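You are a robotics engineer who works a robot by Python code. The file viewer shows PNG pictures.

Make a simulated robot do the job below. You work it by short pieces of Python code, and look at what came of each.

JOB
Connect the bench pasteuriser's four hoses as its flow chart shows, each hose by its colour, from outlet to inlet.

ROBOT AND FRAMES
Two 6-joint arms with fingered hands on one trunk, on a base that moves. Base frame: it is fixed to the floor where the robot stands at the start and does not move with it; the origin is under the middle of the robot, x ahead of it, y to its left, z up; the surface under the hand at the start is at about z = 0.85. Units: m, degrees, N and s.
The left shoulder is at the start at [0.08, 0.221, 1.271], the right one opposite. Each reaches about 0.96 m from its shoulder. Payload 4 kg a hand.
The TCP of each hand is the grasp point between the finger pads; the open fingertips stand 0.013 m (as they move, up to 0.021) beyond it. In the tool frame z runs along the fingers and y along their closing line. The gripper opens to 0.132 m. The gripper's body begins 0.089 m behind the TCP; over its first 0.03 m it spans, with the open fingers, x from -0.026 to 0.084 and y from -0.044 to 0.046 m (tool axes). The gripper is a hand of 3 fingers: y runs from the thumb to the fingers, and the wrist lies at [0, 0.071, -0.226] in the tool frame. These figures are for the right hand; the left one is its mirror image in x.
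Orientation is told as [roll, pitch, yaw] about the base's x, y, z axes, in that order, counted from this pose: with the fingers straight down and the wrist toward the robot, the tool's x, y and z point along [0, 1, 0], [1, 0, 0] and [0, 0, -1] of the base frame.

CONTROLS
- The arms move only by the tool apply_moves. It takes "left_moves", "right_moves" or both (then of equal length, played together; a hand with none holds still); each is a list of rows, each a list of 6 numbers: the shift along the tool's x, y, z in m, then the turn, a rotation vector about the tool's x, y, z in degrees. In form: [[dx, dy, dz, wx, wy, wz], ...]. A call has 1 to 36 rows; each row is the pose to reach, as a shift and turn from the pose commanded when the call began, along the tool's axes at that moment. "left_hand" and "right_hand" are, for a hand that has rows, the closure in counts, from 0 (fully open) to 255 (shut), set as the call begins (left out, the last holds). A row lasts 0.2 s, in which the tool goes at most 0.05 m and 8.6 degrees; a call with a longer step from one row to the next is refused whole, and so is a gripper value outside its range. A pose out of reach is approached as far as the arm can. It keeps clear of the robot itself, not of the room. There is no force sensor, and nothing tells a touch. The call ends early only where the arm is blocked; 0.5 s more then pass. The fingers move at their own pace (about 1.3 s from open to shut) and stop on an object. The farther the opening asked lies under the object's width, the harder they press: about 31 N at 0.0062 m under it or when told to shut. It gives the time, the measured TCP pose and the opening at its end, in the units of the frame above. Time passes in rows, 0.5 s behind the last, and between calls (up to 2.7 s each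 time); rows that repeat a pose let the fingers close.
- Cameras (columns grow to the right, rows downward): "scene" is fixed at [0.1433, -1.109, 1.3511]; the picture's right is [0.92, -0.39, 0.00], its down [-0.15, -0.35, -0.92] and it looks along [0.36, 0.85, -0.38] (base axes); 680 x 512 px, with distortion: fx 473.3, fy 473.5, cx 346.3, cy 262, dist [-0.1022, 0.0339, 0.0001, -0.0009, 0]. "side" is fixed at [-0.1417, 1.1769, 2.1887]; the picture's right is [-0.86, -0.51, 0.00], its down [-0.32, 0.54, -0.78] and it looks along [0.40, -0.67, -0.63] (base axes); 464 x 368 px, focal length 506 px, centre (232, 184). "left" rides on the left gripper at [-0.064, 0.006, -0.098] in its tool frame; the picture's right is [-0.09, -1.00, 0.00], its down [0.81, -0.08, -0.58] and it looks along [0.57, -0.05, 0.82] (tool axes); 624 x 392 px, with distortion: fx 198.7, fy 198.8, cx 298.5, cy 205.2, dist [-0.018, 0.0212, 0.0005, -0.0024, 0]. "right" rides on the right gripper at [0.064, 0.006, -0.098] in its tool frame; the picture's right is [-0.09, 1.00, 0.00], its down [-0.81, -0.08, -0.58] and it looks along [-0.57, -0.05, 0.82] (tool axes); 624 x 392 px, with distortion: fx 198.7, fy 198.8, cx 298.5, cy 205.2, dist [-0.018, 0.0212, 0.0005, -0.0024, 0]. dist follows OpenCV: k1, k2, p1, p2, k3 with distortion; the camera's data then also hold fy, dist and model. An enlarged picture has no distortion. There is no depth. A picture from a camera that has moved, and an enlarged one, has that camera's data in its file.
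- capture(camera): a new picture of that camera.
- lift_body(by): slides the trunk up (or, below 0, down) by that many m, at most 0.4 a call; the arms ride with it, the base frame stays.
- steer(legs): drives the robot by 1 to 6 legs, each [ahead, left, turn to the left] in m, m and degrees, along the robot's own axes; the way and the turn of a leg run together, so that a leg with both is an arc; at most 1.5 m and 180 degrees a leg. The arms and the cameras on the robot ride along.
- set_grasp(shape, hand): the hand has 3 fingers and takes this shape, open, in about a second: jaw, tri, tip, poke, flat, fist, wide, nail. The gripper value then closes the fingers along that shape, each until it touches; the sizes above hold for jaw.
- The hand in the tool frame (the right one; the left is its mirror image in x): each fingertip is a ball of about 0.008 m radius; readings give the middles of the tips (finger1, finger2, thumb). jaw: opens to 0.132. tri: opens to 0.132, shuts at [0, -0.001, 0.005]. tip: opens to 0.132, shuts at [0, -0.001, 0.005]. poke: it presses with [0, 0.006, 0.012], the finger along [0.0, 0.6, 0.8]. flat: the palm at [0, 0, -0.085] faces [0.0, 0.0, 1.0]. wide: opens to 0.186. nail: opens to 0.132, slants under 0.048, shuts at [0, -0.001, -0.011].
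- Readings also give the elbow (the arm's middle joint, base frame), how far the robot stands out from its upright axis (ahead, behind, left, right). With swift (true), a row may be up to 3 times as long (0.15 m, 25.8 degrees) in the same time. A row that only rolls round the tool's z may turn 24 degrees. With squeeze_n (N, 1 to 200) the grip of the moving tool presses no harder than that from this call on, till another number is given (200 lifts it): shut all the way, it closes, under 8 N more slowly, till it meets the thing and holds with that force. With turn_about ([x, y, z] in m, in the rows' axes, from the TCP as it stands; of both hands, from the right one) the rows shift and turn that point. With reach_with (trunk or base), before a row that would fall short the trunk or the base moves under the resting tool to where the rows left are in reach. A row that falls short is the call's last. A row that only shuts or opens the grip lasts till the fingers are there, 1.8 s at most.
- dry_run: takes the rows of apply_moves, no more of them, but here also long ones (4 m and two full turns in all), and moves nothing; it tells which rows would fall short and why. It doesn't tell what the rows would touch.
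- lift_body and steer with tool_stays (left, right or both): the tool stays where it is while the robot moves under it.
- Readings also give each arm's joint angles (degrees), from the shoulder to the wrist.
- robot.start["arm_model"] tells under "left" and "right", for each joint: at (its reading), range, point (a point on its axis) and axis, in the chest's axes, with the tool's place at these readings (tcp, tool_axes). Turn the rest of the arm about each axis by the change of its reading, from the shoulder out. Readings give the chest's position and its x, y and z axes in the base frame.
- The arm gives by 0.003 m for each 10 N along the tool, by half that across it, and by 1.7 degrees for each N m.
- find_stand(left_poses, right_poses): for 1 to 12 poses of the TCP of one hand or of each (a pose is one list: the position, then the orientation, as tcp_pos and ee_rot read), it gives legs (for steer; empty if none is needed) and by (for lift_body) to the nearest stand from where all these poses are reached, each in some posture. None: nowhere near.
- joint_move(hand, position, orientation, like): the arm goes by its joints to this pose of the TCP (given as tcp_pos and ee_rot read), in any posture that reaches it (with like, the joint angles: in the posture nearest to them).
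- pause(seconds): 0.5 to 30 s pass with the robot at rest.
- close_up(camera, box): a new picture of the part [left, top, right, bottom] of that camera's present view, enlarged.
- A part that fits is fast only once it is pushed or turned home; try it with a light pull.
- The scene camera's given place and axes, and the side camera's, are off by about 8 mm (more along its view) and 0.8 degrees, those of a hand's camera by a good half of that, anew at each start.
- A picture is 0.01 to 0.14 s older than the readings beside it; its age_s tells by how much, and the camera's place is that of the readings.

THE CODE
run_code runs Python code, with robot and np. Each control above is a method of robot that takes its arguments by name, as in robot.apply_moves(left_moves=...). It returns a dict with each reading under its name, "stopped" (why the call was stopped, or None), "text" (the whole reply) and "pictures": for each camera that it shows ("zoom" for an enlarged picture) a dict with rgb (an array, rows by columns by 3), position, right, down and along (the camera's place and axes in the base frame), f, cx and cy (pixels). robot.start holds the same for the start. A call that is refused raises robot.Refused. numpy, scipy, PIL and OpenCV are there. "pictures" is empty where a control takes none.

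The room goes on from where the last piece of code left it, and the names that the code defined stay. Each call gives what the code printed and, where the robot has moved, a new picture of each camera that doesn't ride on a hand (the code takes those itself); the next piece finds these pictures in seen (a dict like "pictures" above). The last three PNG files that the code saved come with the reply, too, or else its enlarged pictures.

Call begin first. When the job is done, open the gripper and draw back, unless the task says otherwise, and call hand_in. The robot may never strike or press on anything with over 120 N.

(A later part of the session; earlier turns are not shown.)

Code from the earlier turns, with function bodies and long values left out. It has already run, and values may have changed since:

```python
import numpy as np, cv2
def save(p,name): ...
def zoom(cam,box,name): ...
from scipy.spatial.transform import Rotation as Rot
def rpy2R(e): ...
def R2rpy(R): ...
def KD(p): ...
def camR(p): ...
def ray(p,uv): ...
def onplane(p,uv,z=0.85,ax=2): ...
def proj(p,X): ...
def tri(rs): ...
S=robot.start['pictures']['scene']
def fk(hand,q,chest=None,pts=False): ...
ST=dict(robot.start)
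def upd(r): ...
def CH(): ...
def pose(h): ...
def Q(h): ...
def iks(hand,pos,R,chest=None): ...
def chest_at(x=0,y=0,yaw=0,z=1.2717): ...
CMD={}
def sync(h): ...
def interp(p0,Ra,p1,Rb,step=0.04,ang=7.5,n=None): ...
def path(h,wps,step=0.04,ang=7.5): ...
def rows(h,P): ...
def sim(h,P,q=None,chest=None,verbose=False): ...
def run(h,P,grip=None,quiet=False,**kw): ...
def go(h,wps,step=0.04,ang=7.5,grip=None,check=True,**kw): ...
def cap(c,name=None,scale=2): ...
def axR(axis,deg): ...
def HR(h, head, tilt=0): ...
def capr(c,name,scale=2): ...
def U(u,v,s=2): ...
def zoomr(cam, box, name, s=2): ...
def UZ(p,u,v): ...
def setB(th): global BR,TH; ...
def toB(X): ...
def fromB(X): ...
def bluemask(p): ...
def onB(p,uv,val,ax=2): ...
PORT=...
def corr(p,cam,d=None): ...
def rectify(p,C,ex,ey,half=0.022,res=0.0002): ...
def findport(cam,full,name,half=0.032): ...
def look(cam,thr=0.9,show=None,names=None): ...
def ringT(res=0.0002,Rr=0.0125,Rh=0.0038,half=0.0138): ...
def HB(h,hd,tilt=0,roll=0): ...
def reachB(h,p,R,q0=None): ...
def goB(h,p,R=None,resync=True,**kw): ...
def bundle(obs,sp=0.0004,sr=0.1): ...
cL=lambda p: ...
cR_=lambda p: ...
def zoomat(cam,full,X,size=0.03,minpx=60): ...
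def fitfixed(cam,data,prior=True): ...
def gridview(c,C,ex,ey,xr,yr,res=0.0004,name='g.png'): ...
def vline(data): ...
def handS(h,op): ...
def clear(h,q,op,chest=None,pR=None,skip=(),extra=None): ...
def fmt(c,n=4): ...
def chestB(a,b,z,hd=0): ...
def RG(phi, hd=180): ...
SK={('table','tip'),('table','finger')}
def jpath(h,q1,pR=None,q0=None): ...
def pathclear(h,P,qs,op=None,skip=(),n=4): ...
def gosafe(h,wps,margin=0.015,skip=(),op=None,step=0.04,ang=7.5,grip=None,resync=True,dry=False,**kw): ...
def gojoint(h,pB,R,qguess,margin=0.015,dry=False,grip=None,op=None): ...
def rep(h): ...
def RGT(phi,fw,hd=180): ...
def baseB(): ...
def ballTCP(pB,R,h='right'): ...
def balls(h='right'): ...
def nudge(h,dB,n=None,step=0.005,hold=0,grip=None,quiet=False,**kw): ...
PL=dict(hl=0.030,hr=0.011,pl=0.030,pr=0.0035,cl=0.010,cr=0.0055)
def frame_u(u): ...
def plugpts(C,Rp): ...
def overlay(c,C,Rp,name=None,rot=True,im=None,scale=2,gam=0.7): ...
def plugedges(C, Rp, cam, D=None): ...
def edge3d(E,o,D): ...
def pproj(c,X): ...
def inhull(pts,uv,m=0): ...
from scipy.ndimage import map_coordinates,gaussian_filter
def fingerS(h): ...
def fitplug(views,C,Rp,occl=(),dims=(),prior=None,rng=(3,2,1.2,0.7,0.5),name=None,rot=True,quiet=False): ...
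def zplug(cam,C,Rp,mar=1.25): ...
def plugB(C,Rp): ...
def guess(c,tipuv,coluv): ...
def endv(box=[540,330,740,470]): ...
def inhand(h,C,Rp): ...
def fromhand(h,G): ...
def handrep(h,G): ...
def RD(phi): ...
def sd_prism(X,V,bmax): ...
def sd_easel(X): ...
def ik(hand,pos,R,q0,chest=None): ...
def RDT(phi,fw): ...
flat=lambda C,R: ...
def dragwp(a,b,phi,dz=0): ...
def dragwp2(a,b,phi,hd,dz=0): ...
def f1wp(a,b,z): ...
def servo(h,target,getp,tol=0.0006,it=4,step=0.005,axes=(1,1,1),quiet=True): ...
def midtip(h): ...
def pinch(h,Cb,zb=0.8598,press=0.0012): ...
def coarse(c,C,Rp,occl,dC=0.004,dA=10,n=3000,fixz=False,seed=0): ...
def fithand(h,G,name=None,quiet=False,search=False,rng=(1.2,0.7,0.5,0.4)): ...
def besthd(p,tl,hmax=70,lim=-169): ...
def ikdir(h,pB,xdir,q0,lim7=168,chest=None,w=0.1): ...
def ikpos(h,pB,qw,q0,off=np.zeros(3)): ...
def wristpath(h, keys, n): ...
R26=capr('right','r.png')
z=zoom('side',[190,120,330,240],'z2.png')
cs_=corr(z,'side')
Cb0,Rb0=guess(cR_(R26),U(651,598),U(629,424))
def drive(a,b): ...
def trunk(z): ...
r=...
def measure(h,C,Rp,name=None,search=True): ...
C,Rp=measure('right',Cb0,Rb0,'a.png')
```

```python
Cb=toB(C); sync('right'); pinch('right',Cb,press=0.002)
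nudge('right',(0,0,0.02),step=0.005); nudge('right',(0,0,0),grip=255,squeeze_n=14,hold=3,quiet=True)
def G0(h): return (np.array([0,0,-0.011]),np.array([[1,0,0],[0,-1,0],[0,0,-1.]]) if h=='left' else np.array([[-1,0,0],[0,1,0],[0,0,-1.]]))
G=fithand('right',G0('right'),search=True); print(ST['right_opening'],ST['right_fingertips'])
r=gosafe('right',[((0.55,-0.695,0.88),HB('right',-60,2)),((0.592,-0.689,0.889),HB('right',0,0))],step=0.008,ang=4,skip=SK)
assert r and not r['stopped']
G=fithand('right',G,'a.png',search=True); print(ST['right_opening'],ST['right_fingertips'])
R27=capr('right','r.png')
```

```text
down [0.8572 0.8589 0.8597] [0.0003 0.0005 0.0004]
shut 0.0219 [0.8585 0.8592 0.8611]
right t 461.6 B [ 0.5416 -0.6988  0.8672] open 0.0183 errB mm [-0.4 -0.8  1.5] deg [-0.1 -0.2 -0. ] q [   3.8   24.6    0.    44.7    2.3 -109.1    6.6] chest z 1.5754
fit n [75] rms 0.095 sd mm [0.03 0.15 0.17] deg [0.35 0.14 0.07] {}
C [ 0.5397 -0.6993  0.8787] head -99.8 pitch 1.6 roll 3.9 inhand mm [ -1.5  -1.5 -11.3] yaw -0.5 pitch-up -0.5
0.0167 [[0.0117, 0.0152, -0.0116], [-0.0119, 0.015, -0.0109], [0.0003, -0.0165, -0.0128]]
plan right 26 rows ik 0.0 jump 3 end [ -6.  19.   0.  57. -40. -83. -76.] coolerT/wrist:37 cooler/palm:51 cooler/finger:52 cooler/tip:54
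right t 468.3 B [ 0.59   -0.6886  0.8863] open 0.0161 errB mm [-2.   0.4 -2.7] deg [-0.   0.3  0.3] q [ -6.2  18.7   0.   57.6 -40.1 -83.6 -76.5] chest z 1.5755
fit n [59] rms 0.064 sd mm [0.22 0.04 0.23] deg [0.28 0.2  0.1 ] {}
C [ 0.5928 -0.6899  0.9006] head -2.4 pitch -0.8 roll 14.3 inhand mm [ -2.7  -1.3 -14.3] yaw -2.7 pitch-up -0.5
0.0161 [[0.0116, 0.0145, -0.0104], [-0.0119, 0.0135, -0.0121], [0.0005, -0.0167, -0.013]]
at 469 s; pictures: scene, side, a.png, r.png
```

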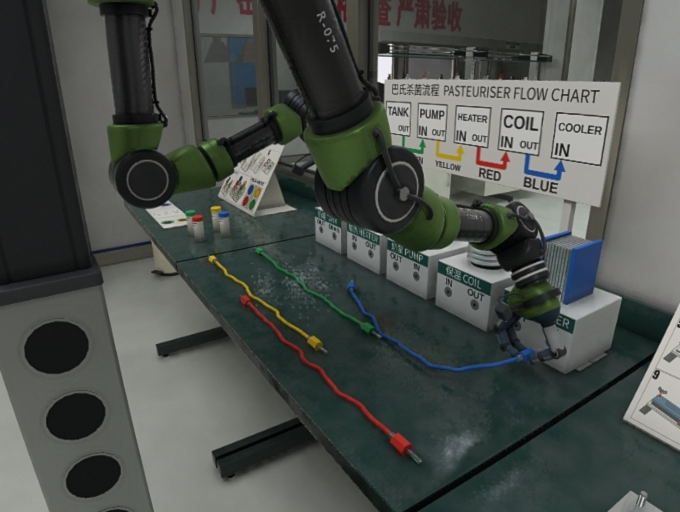

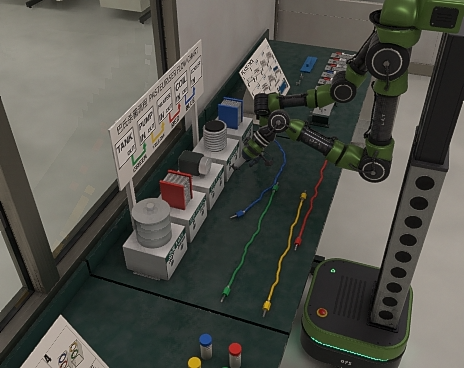

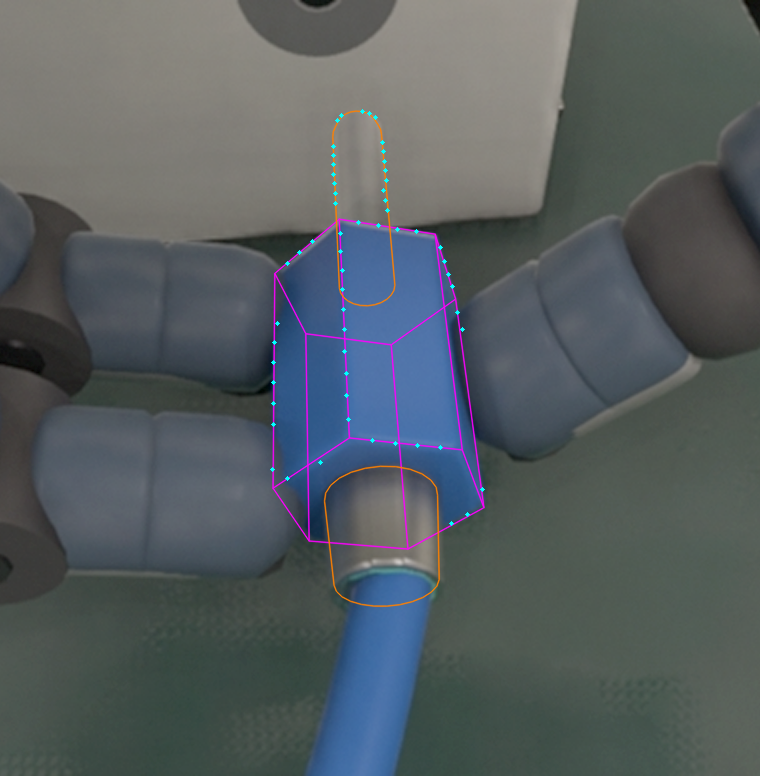

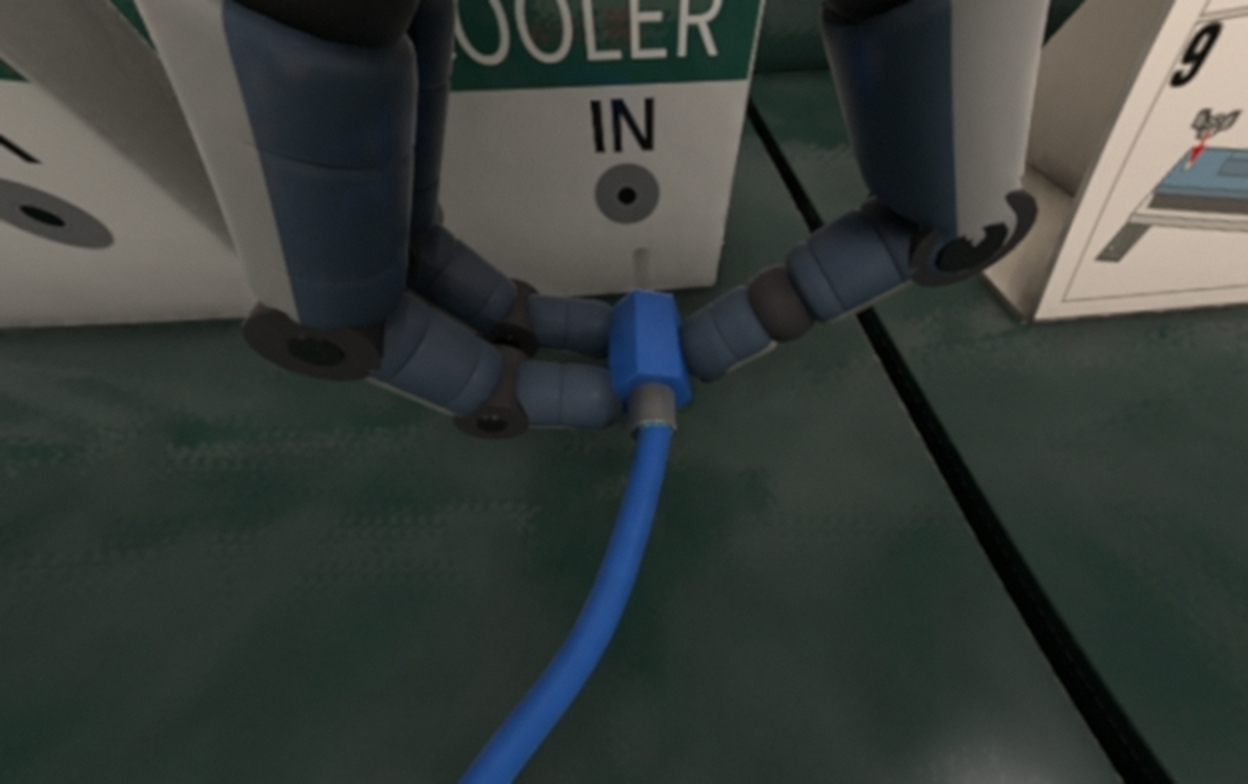

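```python
GR={}
GR['right']=G
def seeboth(h,port,name=None,search=False,useport=True):
    C,Rp=fromhand(h,GR[h]); full=cap(h); c=corr(full,h); oc=fingerS(h)
    pts=np.r_[np.concatenate(plugpts(C,Rp)),[PORT[port]+0.016*s*BR[:,k] for s in(1,-1) for k in(1,2)]]
    uv=proj(c,pts); lo,hi=uv.min(0)-6,uv.max(0)+6; m=(lo+hi)/2; hw=np.maximum((hi-lo)/2,[40,30])
    v=corr(robot.close_up(camera=h,box=[int(m[0]-hw[0]),int(m[1]-hw[1]),int(m[0]+hw[0]),int(m[1]+hw[1])])['pictures']['zoom'],h)
    if search: C,Rp=coarse(v,C,Rp,oc,dC=0.003,dA=6)
    C,Rp,_=fitplug([v],C,Rp,occl=oc,rng=(1.5,1.0,0.7,0.5,0.4),name=name,quiet=False); GR[h]=inhand(h,C,Rp)
    # port: match ring template outside the plug's outline
    ex=-BR[:,1]; ey=-BR[:,2]; res=0.0002; im,n=rectify(v,PORT[port],ex,ey,0.019,res)
    mk=np.full(v['rgb'].shape[:2],255,np.uint8)
    for x in plugpts(C,Rp): cv2.fillConvexPoly(mk,cv2.convexHull(np.round(pproj(v,x)).astype(np.int32)),0)
    for s in oc:
        u=pproj(v,np.array([s[:3]]))[0]; cv2.circle(mk,(int(u[0]),int(u[1])),int(s[3]*1.15*v['f']/((np.array(s[:3])-v['position'])@v['along'])),0,-1)
    mk=cv2.erode(mk,np.ones((9,9),np.uint8)); mr,_=rectify(dict(v,rgb=mk),PORT[port],ex,ey,0.019,res)
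    g=cv2.cvtColor(im,cv2.COLOR_RGB2GRAY).astype(np.float32); T,m=ringT(res); W=(mr>250).astype(np.float32)
    cc=lambda A,B:cv2.matchTemplate(A,B,cv2.TM_CCORR); one=np.ones_like(T); N=cc(W,one)+1e-6
    sg,st=cc(W*g,one),cc(W,T); M=(cc(W*g,T)-sg*st/N)/np.sqrt(np.maximum((cc(W*g*g,one)-sg**2/N)*(cc(W,T*T)-st**2/N),1e-6))
    _,sc,_,(x,y)=cv2.minMaxLoc(M); X=PORT[port]+ex*(x+m-n)*res+ey*(y+m-n)*res
    if sc<0.85 or not useport: X=PORT[port]
    tip=C+Rp[:,0]*(PL['hl']/2+PL['pl']); u=toB(Rp[:,0]); e=toB(tip-X)*1000
    print('  port %.2f off %s | tip-port mm %s yaw %.1f pitch %.1f |'%(sc,np.round(toB(X-PORT[port])[1:]*1000,1),np.round(e,1),np.degrees(np.arctan2(u[1],u[0])),np.degrees(np.arcsin(u[2]))),handrep(h,GR[h]))
    return C,Rp,X,tip
def align(h,port,gap,name=None,search=False,rot=True,lat=1.0,step=0.004):
    C,Rp,X,tip=seeboth(h,port,name,search); n=BR[:,0]; u=Rp[:,0]
    ax=np.cross(u,n); dR=Rot.from_rotvec(ax/max(np.linalg.norm(ax),1e-9)*np.arcsin(np.linalg.norm(ax))*(1 if rot else 0)).as_matrix()
    d=X-gap*n-tip; d=n*(d@n)+lat*(d-n*(d@n))
    pm,_=pose(h); p,R=CMD[h]; p1=p+d+(dR-np.eye(3))@(pm-tip)
    P=interp(p,R,p1,dR@R,step,1.5); return run(h,P,quiet=True)
sync('right')
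align('right','coolIN',0.014); align('right','coolIN',0.006); align('right','coolIN',0.004)
_=seeboth('right','coolIN','a.png'); rep('right')
z=zoom('scene',[500,300,600,375],'z1.png')
```

```text
fit n [60] rms 0.098 sd mm [0.17 0.04 0.2 ] deg [0.32 0.19 0.11] {}
  port 0.93 off [0.6 0. ] | tip-port mm [-30.3  -3.5  -2. ] yaw -3.1 pitch -1.9 | inhand mm [ -3.   -1.  -13.8] yaw -3.4 pitch-up -1.6
fit n [76] rms 0.098 sd mm [0.24 0.04 0.23] deg [0.25 0.15 0.08] {}
  port 0.92 off [0.6 0.4] | tip-port mm [-14.1   1.3   0.1] yaw 0.7 pitch 0.1 | inhand mm [ -1.6  -0.6 -13.1] yaw -2.5 pitch-up -1.5
fit n [61] rms 0.066 sd mm [0.21 0.04 0.22] deg [0.28 0.15 0.08] {}
  port 0.92 off [ 0.2 -1.2] | tip-port mm [-7.1  0.1  1. ] yaw -0.0 pitch -0.4 | inhand mm [ -0.9  -0.8 -13.2] yaw -2.6 pitch-up -2.0
fit n [61] rms 0.079 sd mm [0.22 0.04 0.22] deg [0.27 0.15 0.09] {}
  port 0.89 off [-0.8 -0.4] | tip-port mm [-3.1  0.   0.1] yaw 0.1 pitch 0.1 | inhand mm [ -0.4  -1.7 -14.2] yaw -2.6 pitch-up -1.9
right t 472.5 B [ 0.6203 -0.6883  0.8862] open 0.0158 errB mm [2.4 0.3 0.7] deg [ 0.1 -0.2 -0.1] q [ -6.   22.    0.   52.6 -41.  -78.9 -75.6] chest z 1.5754
at 473 s; pictures: scene, side, a.png, z1.png
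```

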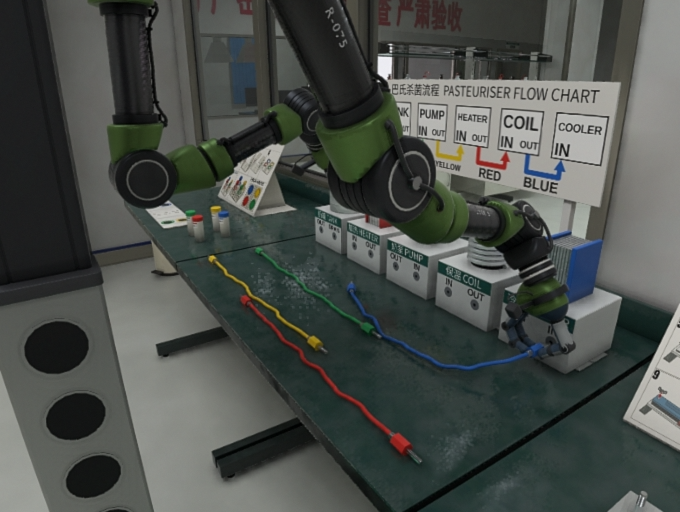

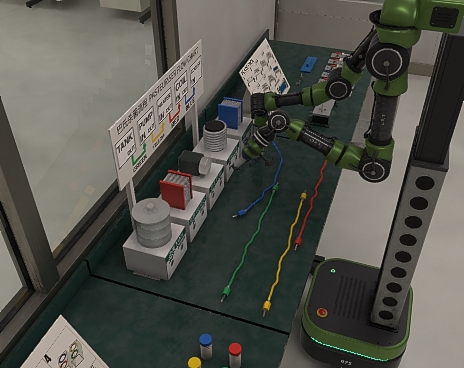

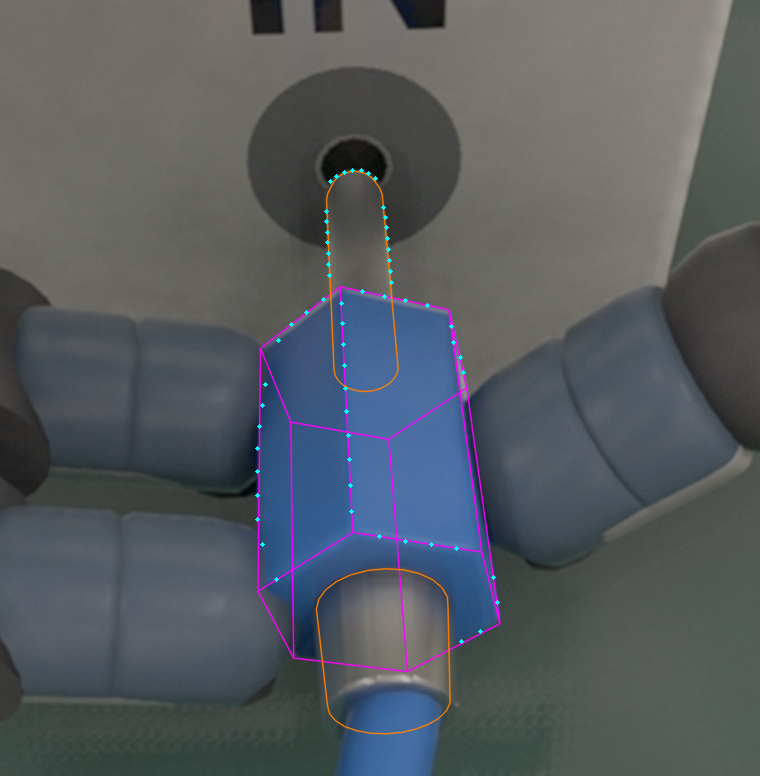

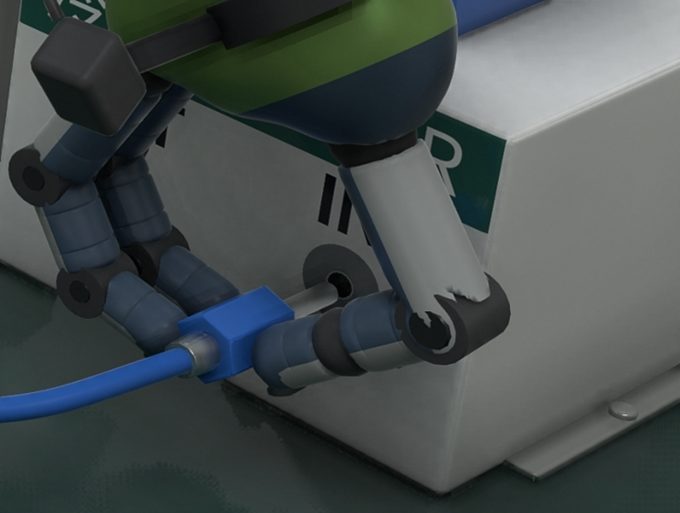

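```python
_pe=plugedges
def plugedges(C,Rp,cam,D=None):
    E=_pe(C,Rp,cam,D); a0=toB(C)[0]; ua=toB(Rp[:,0])[0]; h=PL['hl']/2; out=[]
    if not(0.55<a0<0.68 and ua>0.8): return E
    for e in E:
        if e[0]=='pin' and a0+ua*(h+PL['pl']*e[3])>0.6663-0.002: continue
        if e[0]=='tip' and a0+ua*(h+PL['pl'])>0.6663-0.001: continue
        out.append(e)
    return out
nudge('right',(0.0,0,0.0004),quiet=True)
for d in (0.004,0.003,0.003):
    nudge('right',(d,0,0),step=0.0015)
_=seeboth('right','coolIN','a.png')
z=zoom('scene',[500,300,600,375],'z1.png')
```

```text
right t 474.2 B [ 0.6223 -0.6872  0.8864] open 0.0158 errB mm [0.4 1.4 0.5] deg [-0.  -0.2 -0.2] q [ -5.9  22.8   0.   51.3 -41.  -78.7 -75.4] chest z 1.5754
right t 475.1 B [ 0.6255 -0.6891  0.8879] open 0.0158 errB mm [ 0.6 -0.5  2. ] deg [ 0.2 -0.1 -0.2] q [ -5.8  23.4   0.   50.4 -41.1 -78.3 -75.3] chest z 1.5755
right t 476.0 B [ 0.6284 -0.6882  0.8876] open 0.0159 errB mm [0.5 0.4 1.7] deg [ 0.2 -0.1 -0.2] q [ -5.8  24.2   0.   49.  -41.2 -77.8 -74.9] chest z 1.5755
fit n [52] rms 0.062 sd mm [0.27 0.04 0.25] deg [0.26 0.28 0.14] {}
  port 0.91 off [-0.4 -1.2] | tip-port mm [ 4.7 -0.1  1. ] yaw 0.6 pitch 0.7 | inhand mm [  0.1  -1.9 -12.4] yaw -2.0 pitch-up -1.3
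at 476 s; pictures: scene, side, a.png, z1.png
```

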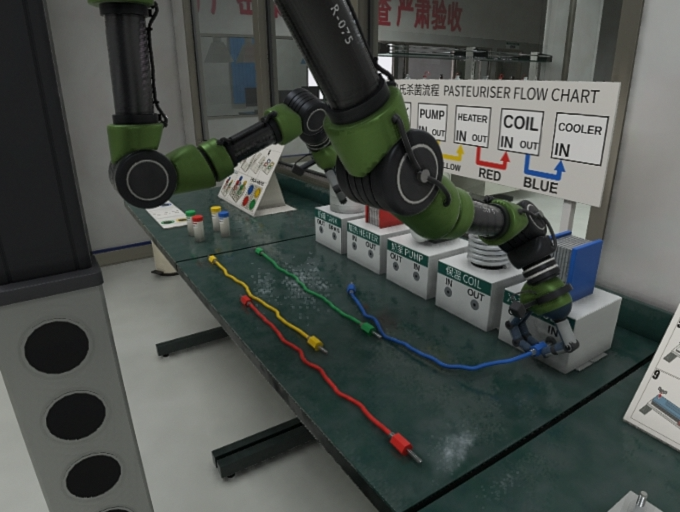

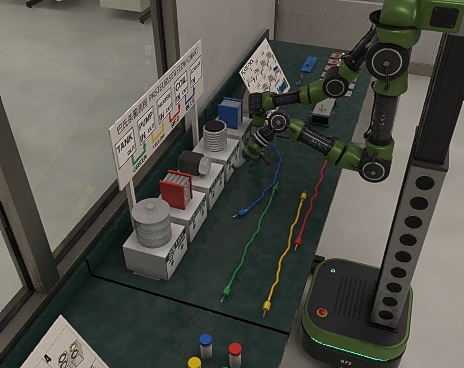

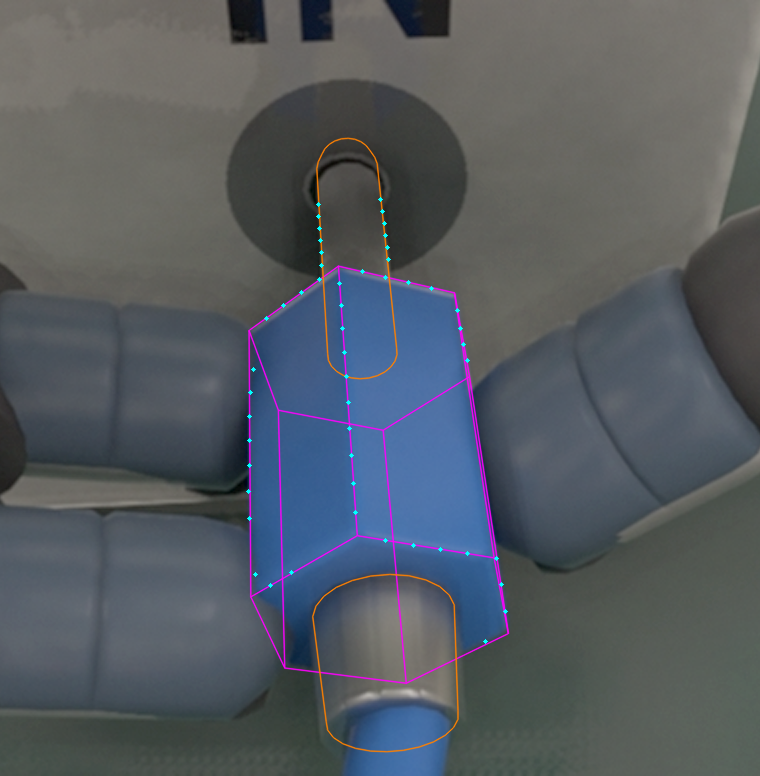

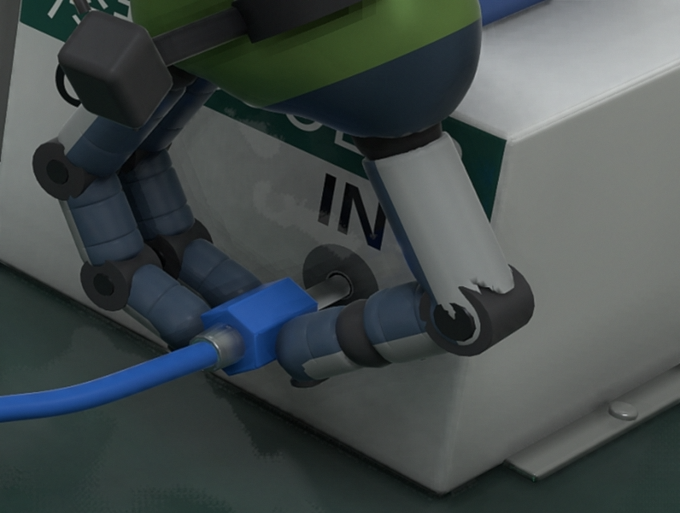

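```python
for d in (0.004,0.004,0.003,0.003):
    nudge('right',(d,0,0),step=0.0015)
_=seeboth('right','coolIN','a.png')
z=zoom('scene',[500,300,600,375],'z1.png')
```

```text
right t 476.8 B [ 0.6334 -0.6892  0.888 ] open 0.0159 errB mm [ 1.5 -0.6  2.1] deg [ 0.2 -0.1 -0.2] q [ -5.7  25.    0.   47.9 -41.2 -77.6 -74.7] chest z 1.5754
right t 477.8 B [ 0.6341 -0.6884  0.887 ] open 0.0156 errB mm [-1.8  0.2  1.1] deg [ 0.1 -0.2 -0.1] q [ -5.7  25.9   0.   46.3 -41.3 -77.  -74.4] chest z 1.5752
right t 478.8 B [ 0.6391 -0.6883  0.8867] open 0.0154 errB mm [0.2 0.3 0.8] deg [-0.  -0.3 -0.2] q [ -5.7  26.9   0.   44.8 -41.5 -76.6 -73.9] chest z 1.5751
right t 479.7 B [ 0.6407 -0.6885  0.8868] open 0.0154 errB mm [-1.2  0.1  0.9] deg [-0.  -0.2 -0.1] q [ -5.7  27.2   0.   44.3 -41.5 -76.6 -73.8] chest z 1.5751
fit n [46] rms 0.081 sd mm [0.21 0.05 0.2 ] deg [0.44 0.28 0.22] {}
  port 0.87 off [0.6 0.2] | tip-port mm [17.1  0.5  4.7] yaw 0.8 pitch 5.8 | inhand mm [ -0.5  -0.1 -14.5] yaw -1.9 pitch-up 3.8
at 480 s; pictures: scene, side, a.png, z1.png
```

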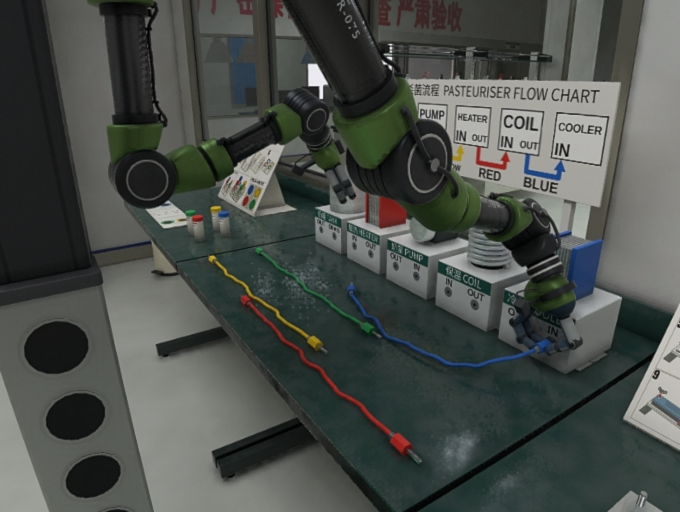

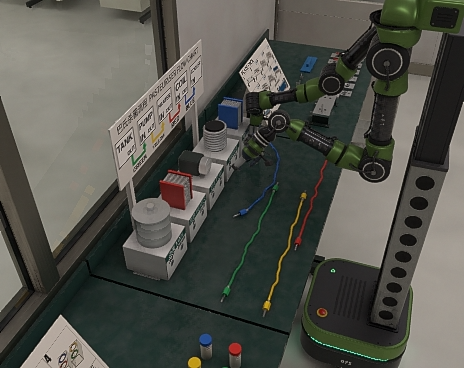

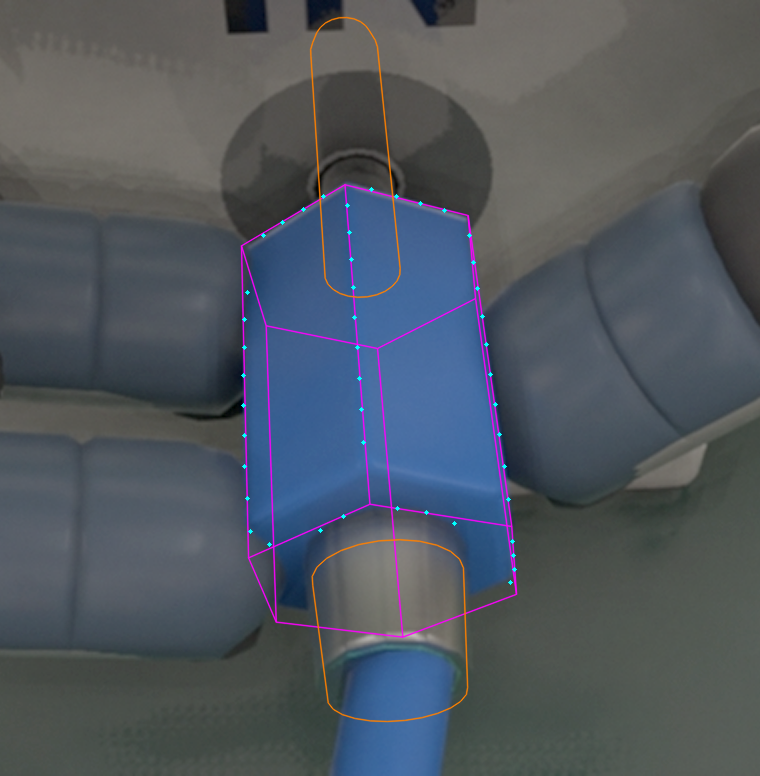

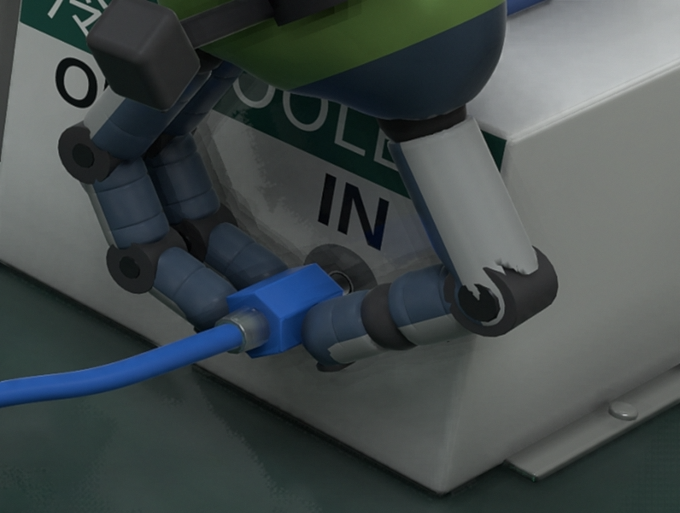

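```python
nudge('right',(0.0015,0,0))
def scz(name='z1.png',port='coolIN',w=42):
    uv=proj(corr(S,'scene'),PORT[port])[0]; return zoom('scene',[int(uv[0]-w*1.3),int(uv[1]-w*0.7),int(uv[0]+w*0.9),int(uv[1]+w*0.9)],name)
scz('z0.png')
nudge('right',(0,0,0),grip=196,hold=2); print(ST['right_fingertips'])
nudge('right',(-0.011,0,0),step=0.003)
scz('z1.png'); Z=zoomr('right',[500,160,800,460],'z2.png')
```

```text
right t 480.3 B [ 0.6413 -0.6884  0.8867] open 0.0154 errB mm [-2.1  0.2  0.8] deg [-0.  -0.2 -0.1] q [ -5.7  27.6   0.   43.4 -41.5 -76.3 -73.6] chest z 1.5752
right t 481.9 B [ 0.644  -0.6873  0.8865] open 0.0304 errB mm [0.6 1.3 0.6] deg [-0.  -0.2  0. ] q [ -5.7  28.    0.   43.2 -41.5 -76.2 -73.6] chest z 1.5747
[[0.0127, 0.023, -0.0114], [-0.0122, 0.0234, -0.011], [0.0002, -0.0235, -0.0116]]
right t 483.1 B [ 0.6329 -0.6883  0.889 ] open 0.0304 errB mm [0.5 0.3 3.1] deg [ 0.1 -0.3 -0.1] q [ -5.8  25.2   0.   47.7 -41.2 -77.6 -74.7] chest z 1.5747
at 483 s; pictures: scene, side, z0.png, z1.png, z2.png
```

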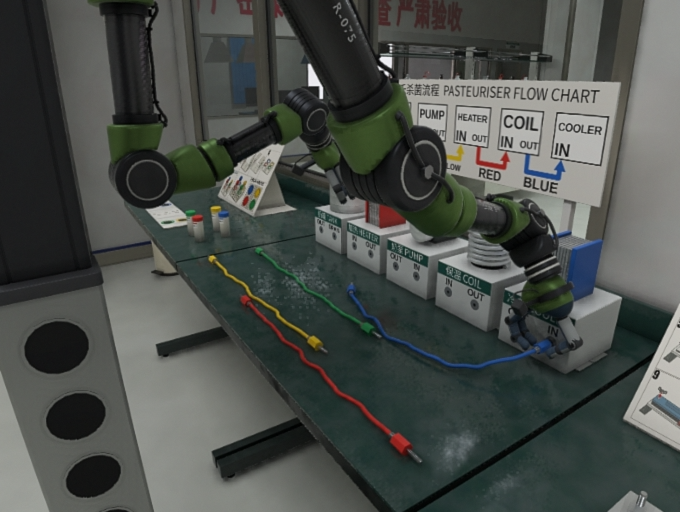

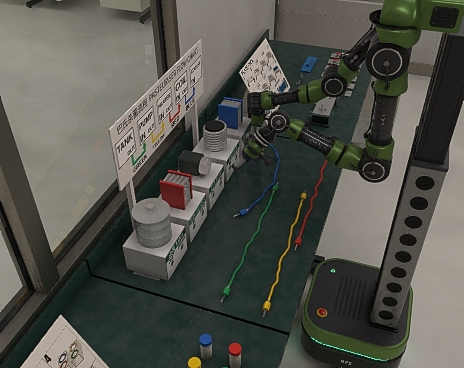

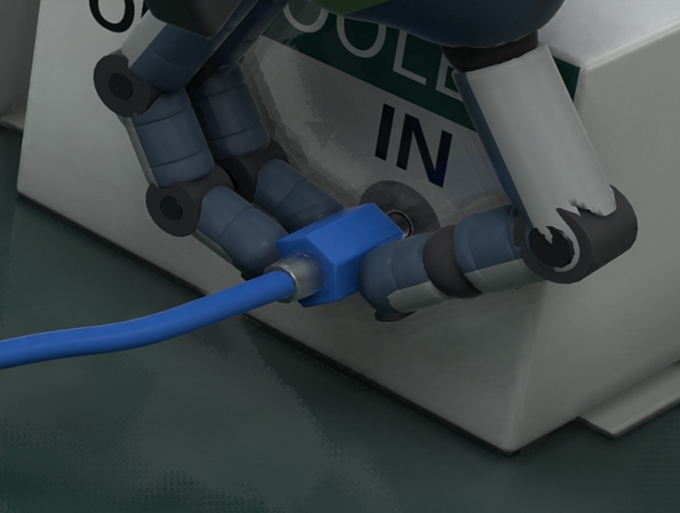

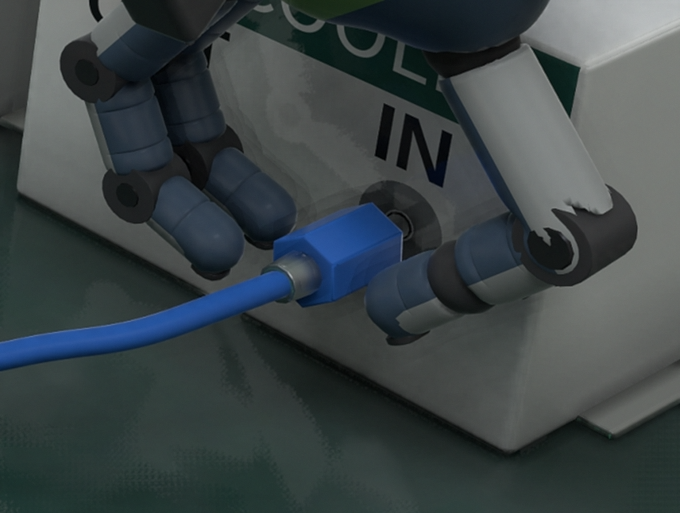

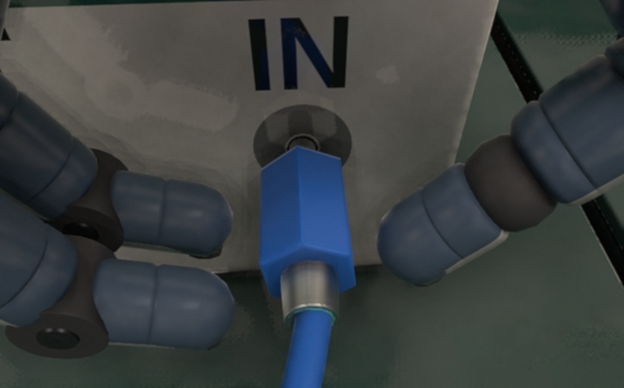

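```python
def portoff(v,port,C,Rp,oc):
    ex=-BR[:,1]; ey=-BR[:,2]; res=0.0002; im,n=rectify(v,PORT[port],ex,ey,0.018,res)
    mk=np.full(v['rgb'].shape[:2],255,np.uint8)
    for x in plugpts(C,Rp)[::2]: cv2.fillConvexPoly(mk,cv2.convexHull(np.round(pproj(v,x)).astype(np.int32)),0)
    for s in oc:
        u=pproj(v,np.array([s[:3]]))[0]; cv2.circle(mk,(int(u[0]),int(u[1])),int(s[3]*1.15*v['f']/max(0.02,(np.array(s[:3])-v['position'])@v['along'])),0,-1)
    mk=cv2.erode(mk,np.ones((13,13),np.uint8)); mr,_=rectify(dict(v,rgb=mk),PORT[port],ex,ey,0.018,res)
    g=cv2.cvtColor(im,cv2.COLOR_RGB2GRAY).astype(np.float32); T,m=ringT(res,Rh=-1,half=0.015); W=(mr>250).astype(np.float32)
    yy,xx=np.mgrid[-n:n+1,-n:n+1]; W*=np.hypot(yy,xx)*res>0.007
    cc=lambda A,B:cv2.matchTemplate(A,B,cv2.TM_CCORR); one=np.ones_like(T); N=cc(W,one)+1e-6
    sg,st=cc(W*g,one),cc(W,T); M=(cc(W*g,T)-sg*st/N)/np.sqrt(np.maximum((cc(W*g*g,one)-sg**2/N)*(cc(W,T*T)-st**2/N),1e-6))
    _,sc,_,(x,y)=cv2.minMaxLoc(M); return PORT[port]+ex*(x+m-n)*res+ey*(y+m-n)*res,sc
def gapof(h,port,name=None,g0=(-0.002,0.016)):
    n=BR[:,0]; F=frame_u(n); full=cap(h); c=corr(full,h); oc=fingerS(h) if h in('left','right') else []
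    pts=np.r_[np.concatenate(plugpts(PORT[port]-n*0.028,F)),[PORT[port]+0.016*s*BR[:,k] for s in(1,-1) for k in(1,2)]]
    uv=proj(c,pts); lo,hi=uv.min(0)-6,uv.max(0)+6; m=(lo+hi)/2; hw=np.maximum((hi-lo)/2,[40,30]); H,W=full['rgb'].shape[:2]
    v=corr(robot.close_up(camera=h,box=[int(max(0,m[0]-hw[0])),int(max(0,m[1]-hw[1])),int(min(W,m[0]+hw[0])),int(min(H,m[1]+hw[1]))])['pictures']['zoom'],h)
    im=gaussian_filter(v['rgb'].astype(np.float32)**0.8,(1.2,1.2,0)); gy,gx=np.gradient(im,axis=(0,1)); cam=np.array(v['position'])
    def search(X,lat):
        best=(-1,)
        for roll in range(0,60,3):
            Rp=F@axR([1,0,0],roll); C=X-n*0.02; E=[e for e in _pe(C,Rp,cam) if e[0][0]=='h']; P,T=edge3d(E,Rp.T@(cam-C),PL); P=P@Rp.T; T=T@Rp.T
            wt=np.array([1 if e[2]=='L' else 3 for e in E])
            for g in np.arange(g0[0],g0[1],0.00025):
              for db in lat:
                C=X-n*(g+0.014)+BR[:,1]*db; uv=pproj(v,C+P); t=pproj(v,C+P+1e-4*T)-uv; t/=np.linalg.norm(t,axis=1)[:,None]
                x=np.clip(np.round(uv[:,0]).astype(int),0,im.shape[1]-1); y=np.clip(np.round(uv[:,1]).astype(int),0,im.shape[0]-1)
                s=(np.minimum(np.linalg.norm(gx[y,x]*(-t[:,1:2])+gy[y,x]*t[:,0:1],axis=1),2.5)*wt).sum()/wt.sum()
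                if s>best[0]: best=(s,g,C,Rp,roll)
        return best
    b=search(PORT[port],(-0.001,-0.0005,0,0.0005,0.001)); X,sc=portoff(v,port,b[2],b[3],oc)
    if sc<0.8: X=PORT[port]
    b=search(X,(-0.0003,0,0.0003))
    print('  %s: gap %.1f mm roll %d score %.2f | ring %.2f off %s'%(port,b[1]*1000,b[4],b[0],sc,np.round(toB(X-PORT[port])[1:]*1000,1)))
    if name: overlay(v,b[2],b[3],name,rot=h in('left','right'),scale=1)
    return b[1],b[2],b[3]
g,C,Rp=gapof('right','coolIN','a.png'); print(toB(C),midtip('right'))
```

```text
coolIN: gap 12.5 mm roll 21 score 2.03 | ring 0.91 off [-0.6 -0.6]
[ 0.6398 -0.6894  0.9002] [ 0.6323 -0.6884  0.9004]
at 483 s; pictures: a.png
```

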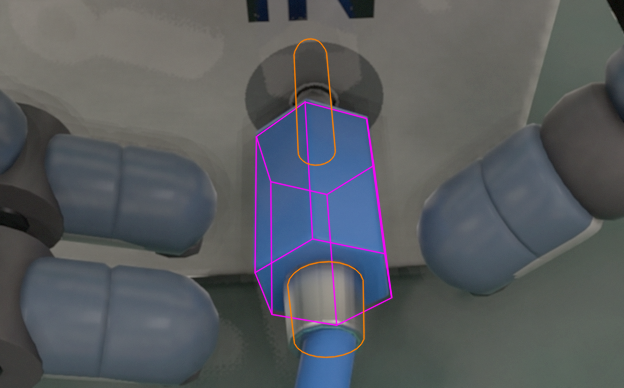

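```python
sync('right'); Cb=toB(C)
servo('right',(Cb[0]-0.0095,Cb[1],0.9008),lambda:midtip('right'),tol=0.0007,it=2)
nudge('right',(0,0,0),grip=255,squeeze_n=20,hold=3); print(ST['right_fingertips'])
sync('right')
for i in range(5):
    nudge('right',(0.0025,0,0),step=0.00125)
    if i%2==0: g,_,_=gapof('right','coolIN','a.png')
scz('z1.png')
```

```text
right t 486.0 B [ 0.6304 -0.6902  0.8895] open 0.0123 errB mm [-0.1 -0.7 -1.7] deg [-0.   0.1 -0.1] q [ -5.6  24.5   0.   49.  -41.1 -78.  -75.2] chest z 1.5746
[[0.0126, 0.013, -0.0113], [-0.0118, 0.0149, -0.0104], [-0.0004, -0.0132, -0.0135]]
right t 487.0 B [ 0.6308 -0.6902  0.8891] open 0.0123 errB mm [-2.1 -0.1 -0.4] deg [0. 0. 0.] q [ -5.6  25.    0.   48.1 -41.2 -77.8 -75. ] chest z 1.576
  coolIN: gap 11.5 mm roll 21 score 1.69 | ring 0.89 off [0.2 0.2]
right t 487.8 B [ 0.6322 -0.6905  0.8887] open 0.0123 errB mm [-3.2 -0.3 -0.8] deg [0. 0. 0.] q [ -5.6  25.2   0.   47.7 -41.2 -77.6 -75. ] chest z 1.5752
right t 488.8 B [ 0.6333 -0.6904  0.8891] open 0.0123 errB mm [-4.6 -0.2 -0.4] deg [-0.1  0.3  0.2] q [ -5.6  25.9   0.   46.4 -41.3 -77.2 -74.7] chest z 1.5752
  coolIN: gap 10.5 mm roll 21 score 1.66 | ring 0.89 off [0.4 0.2]
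right t 489.9 B [ 0.637  -0.6908  0.8883] open 0.0123 errB mm [-3.4 -0.7 -1.2] deg [-0.1  0.2  0.2] q [ -5.5  26.6   0.   45.3 -41.4 -76.9 -74.4] chest z 1.5748
right t 490.9 B [ 0.6401 -0.691   0.8892] open 0.0123 errB mm [-2.8 -0.8 -0.3] deg [-0.1  0.2  0.2] q [ -5.5  27.2   0.   44.4 -41.5 -76.6 -74.3] chest z 1.5748
  coolIN: gap 3.0 mm roll 24 score 1.74 | ring 0.91 off [0.2 1. ]
at 491 s; pictures: scene, side, a.png, z1.png
```

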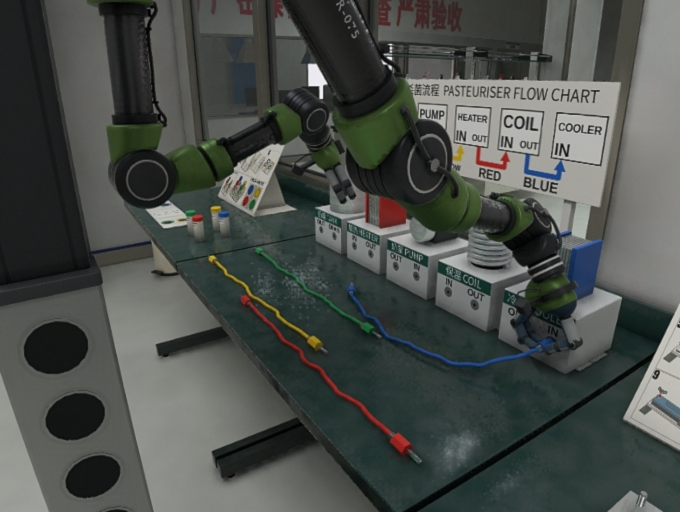

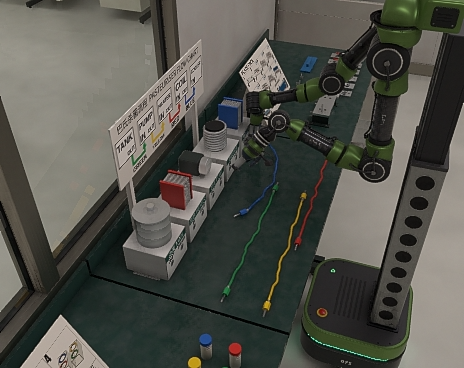

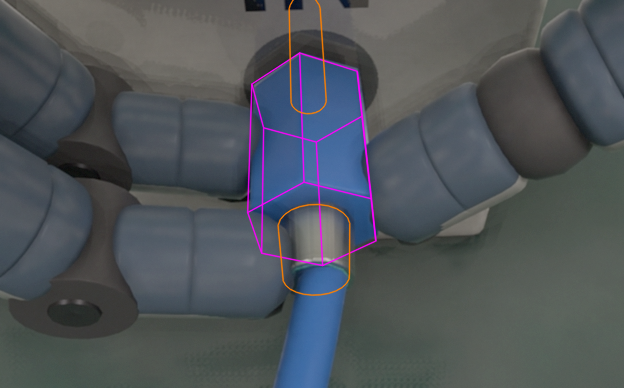

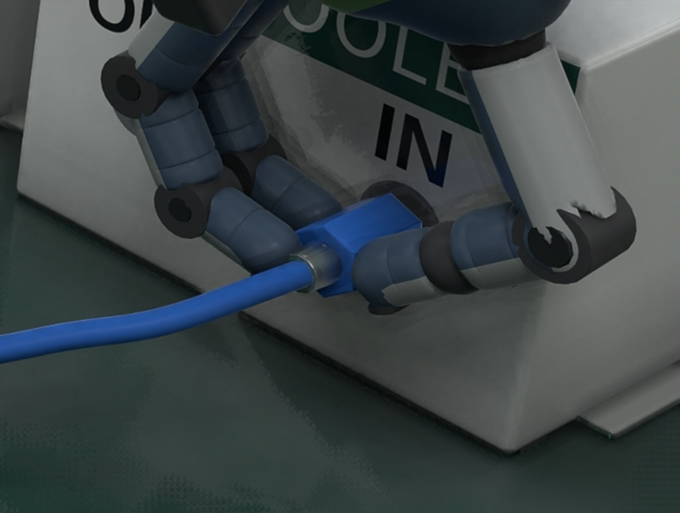

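```python
for i in range(4):
    nudge('right',(0.0015,0,0),step=0.00075)
    g,_,_=gapof('right','coolIN','a.png',g0=(-0.004,0.008))
    if toB(CMD['right'][0]-pose('right')[0])[0]>0.0065: break
print(ST['right_fingertips'])
scz('z1.png')
```

```text
right t 491.6 B [ 0.6415 -0.6899  0.8896] open 0.0123 errB mm [-2.9  0.3  0.1] deg [-0.1  0.2  0.2] q [ -5.5  27.4   0.   44.  -41.5 -76.5 -74.2] chest z 1.5749
  coolIN: gap 2.3 mm roll 21 score 1.79 | ring 0.93 off [0.  0.6]
right t 492.6 B [ 0.6422 -0.6903  0.8887] open 0.0123 errB mm [-3.7 -0.1 -0.8] deg [-0.1  0.3  0.2] q [ -5.5  27.8   0.   43.4 -41.5 -76.3 -74. ] chest z 1.5749
  coolIN: gap 1.5 mm roll 21 score 1.73 | ring 0.92 off [-1.4 -0.8]
right t 493.3 B [ 0.6435 -0.691   0.8886] open 0.0123 errB mm [-4.  -0.9 -0.9] deg [-0.1  0.1 -0. ] q [ -5.5  28.3   0.   42.6 -41.6 -76.  -73.7] chest z 1.5749
  coolIN: gap 0.0 mm roll 21 score 1.73 | ring 0.88 off [0.4 0.4]
right t 494.1 B [ 0.6437 -0.6911  0.8885] open 0.0123 errB mm [-5.3 -0.9 -1. ] deg [-0.1  0.2 -0. ] q [ -5.5  28.6   0.   42.  -41.6 -75.9 -73.6] chest z 1.5755
  coolIN: gap 0.3 mm roll 21 score 1.75 | ring 0.87 off [0.4 0.4]
[[0.0126, 0.013, -0.0113], [-0.0118, 0.0149, -0.0104], [-0.0004, -0.0132, -0.0135]]
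at 494 s; pictures: scene, side, a.png, z1.png
```

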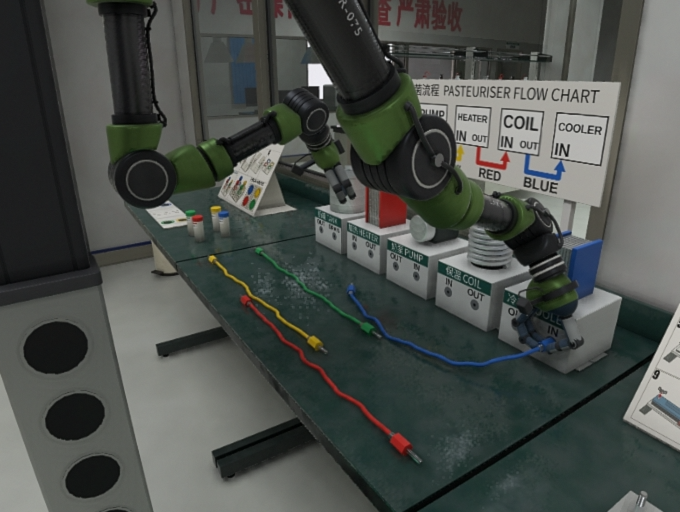

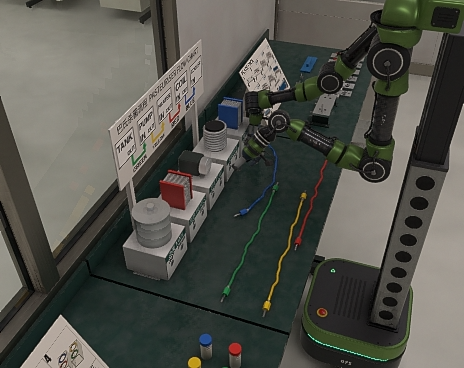

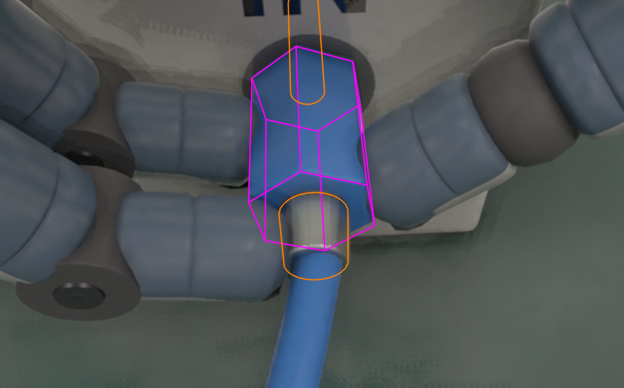

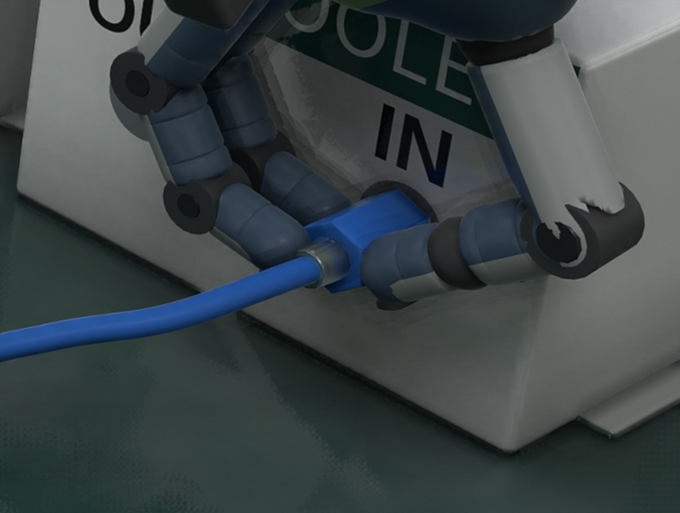

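```python
nudge('right',(0.001,0,0)); g,_,_=gapof('right','coolIN',g0=(-0.004,0.008))
nudge('right',(-0.0085,0,0),step=0.002,hold=2); g,_,_=gapof('right','coolIN','a.png',g0=(-0.004,0.008))
nudge('right',(0.006,0,0),step=0.002); g,_,_=gapof('right','coolIN',g0=(-0.004,0.008))
nudge('right',(-0.003,0,0),step=0.002)
nudge('right',(0,0,0),grip=180,hold=2); nudge('right',(-0.02,0,0.0),step=0.004)
g,_,_=gapof('right','coolIN','b.png',g0=(-0.004,0.008))
nudge('right',(-0.02,0,0.05),step=0.01)
scz('z1.png',w=30)
```

```text
right t 494.6 B [ 0.6439 -0.6912  0.8884] open 0.0123 errB mm [-6.1 -1.  -1.1] deg [-0.1  0.2 -0. ] q [ -5.4  28.8   0.   41.6 -41.6 -75.8 -73.5] chest z 1.5755
  coolIN: gap 0.0 mm roll 21 score 1.82 | ring 0.84 off [0.8 0.4]
right t 496.3 B [ 0.6429 -0.6899  0.8898] open 0.0122 errB mm [1.4 0.2 0.3] deg [-0.1 -0.   0.1] q [ -5.5  27.1   0.   44.9 -41.4 -76.7 -74.4] chest z 1.575
  coolIN: gap -0.5 mm roll 21 score 1.76 | ring 0.83 off [0.4 1.8]
right t 497.3 B [ 0.6435 -0.6889  0.8886] open 0.0122 errB mm [-3.9  1.2 -0.9] deg [-0.1  0.2 -0. ] q [ -5.4  28.3   0.   42.6 -41.5 -76.1 -73.8] chest z 1.5758
  coolIN: gap 0.0 mm roll 21 score 1.71 | ring 0.85 off [1.2 1.2]
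right t 498.0 B [ 0.6434 -0.6888  0.8887] open 0.0122 errB mm [-1.1  1.4 -0.8] deg [ 0.1 -0.1 -0. ] q [ -5.5  27.8   0.   43.6 -41.5 -76.4 -74. ] chest z 1.576
right t 499.6 B [ 0.6466 -0.6899  0.8902] open 0.039 errB mm [2.2 0.3 0.7] deg [-0.   0.1  0.2] q [ -5.5  27.9   0.   43.5 -41.5 -76.4 -74. ] chest z 1.5747
right t 501.4 B [ 0.6261 -0.6899  0.8884] open 0.039 errB mm [ 1.7  0.3 -1.1] deg [-0.   0.1  0.2] q [ -5.8  23.3   0.   50.9 -41.  -78.5 -75.6] chest z 1.5748
  coolIN: gap -0.2 mm roll 21 score 1.78 | ring 0.83 off [-0.8  0.2]
right t 503.1 B [ 0.6046 -0.6909  0.9385] open 0.039 errB mm [ 0.2 -0.7 -1. ] deg [ 0.  -0.1  0.1] q [ -5.9  16.4   0.   69.8 -40.1 -87.8 -83.4] chest z 1.5759
at 503 s; pictures: scene, side, a.png, b.png, z1.png
```

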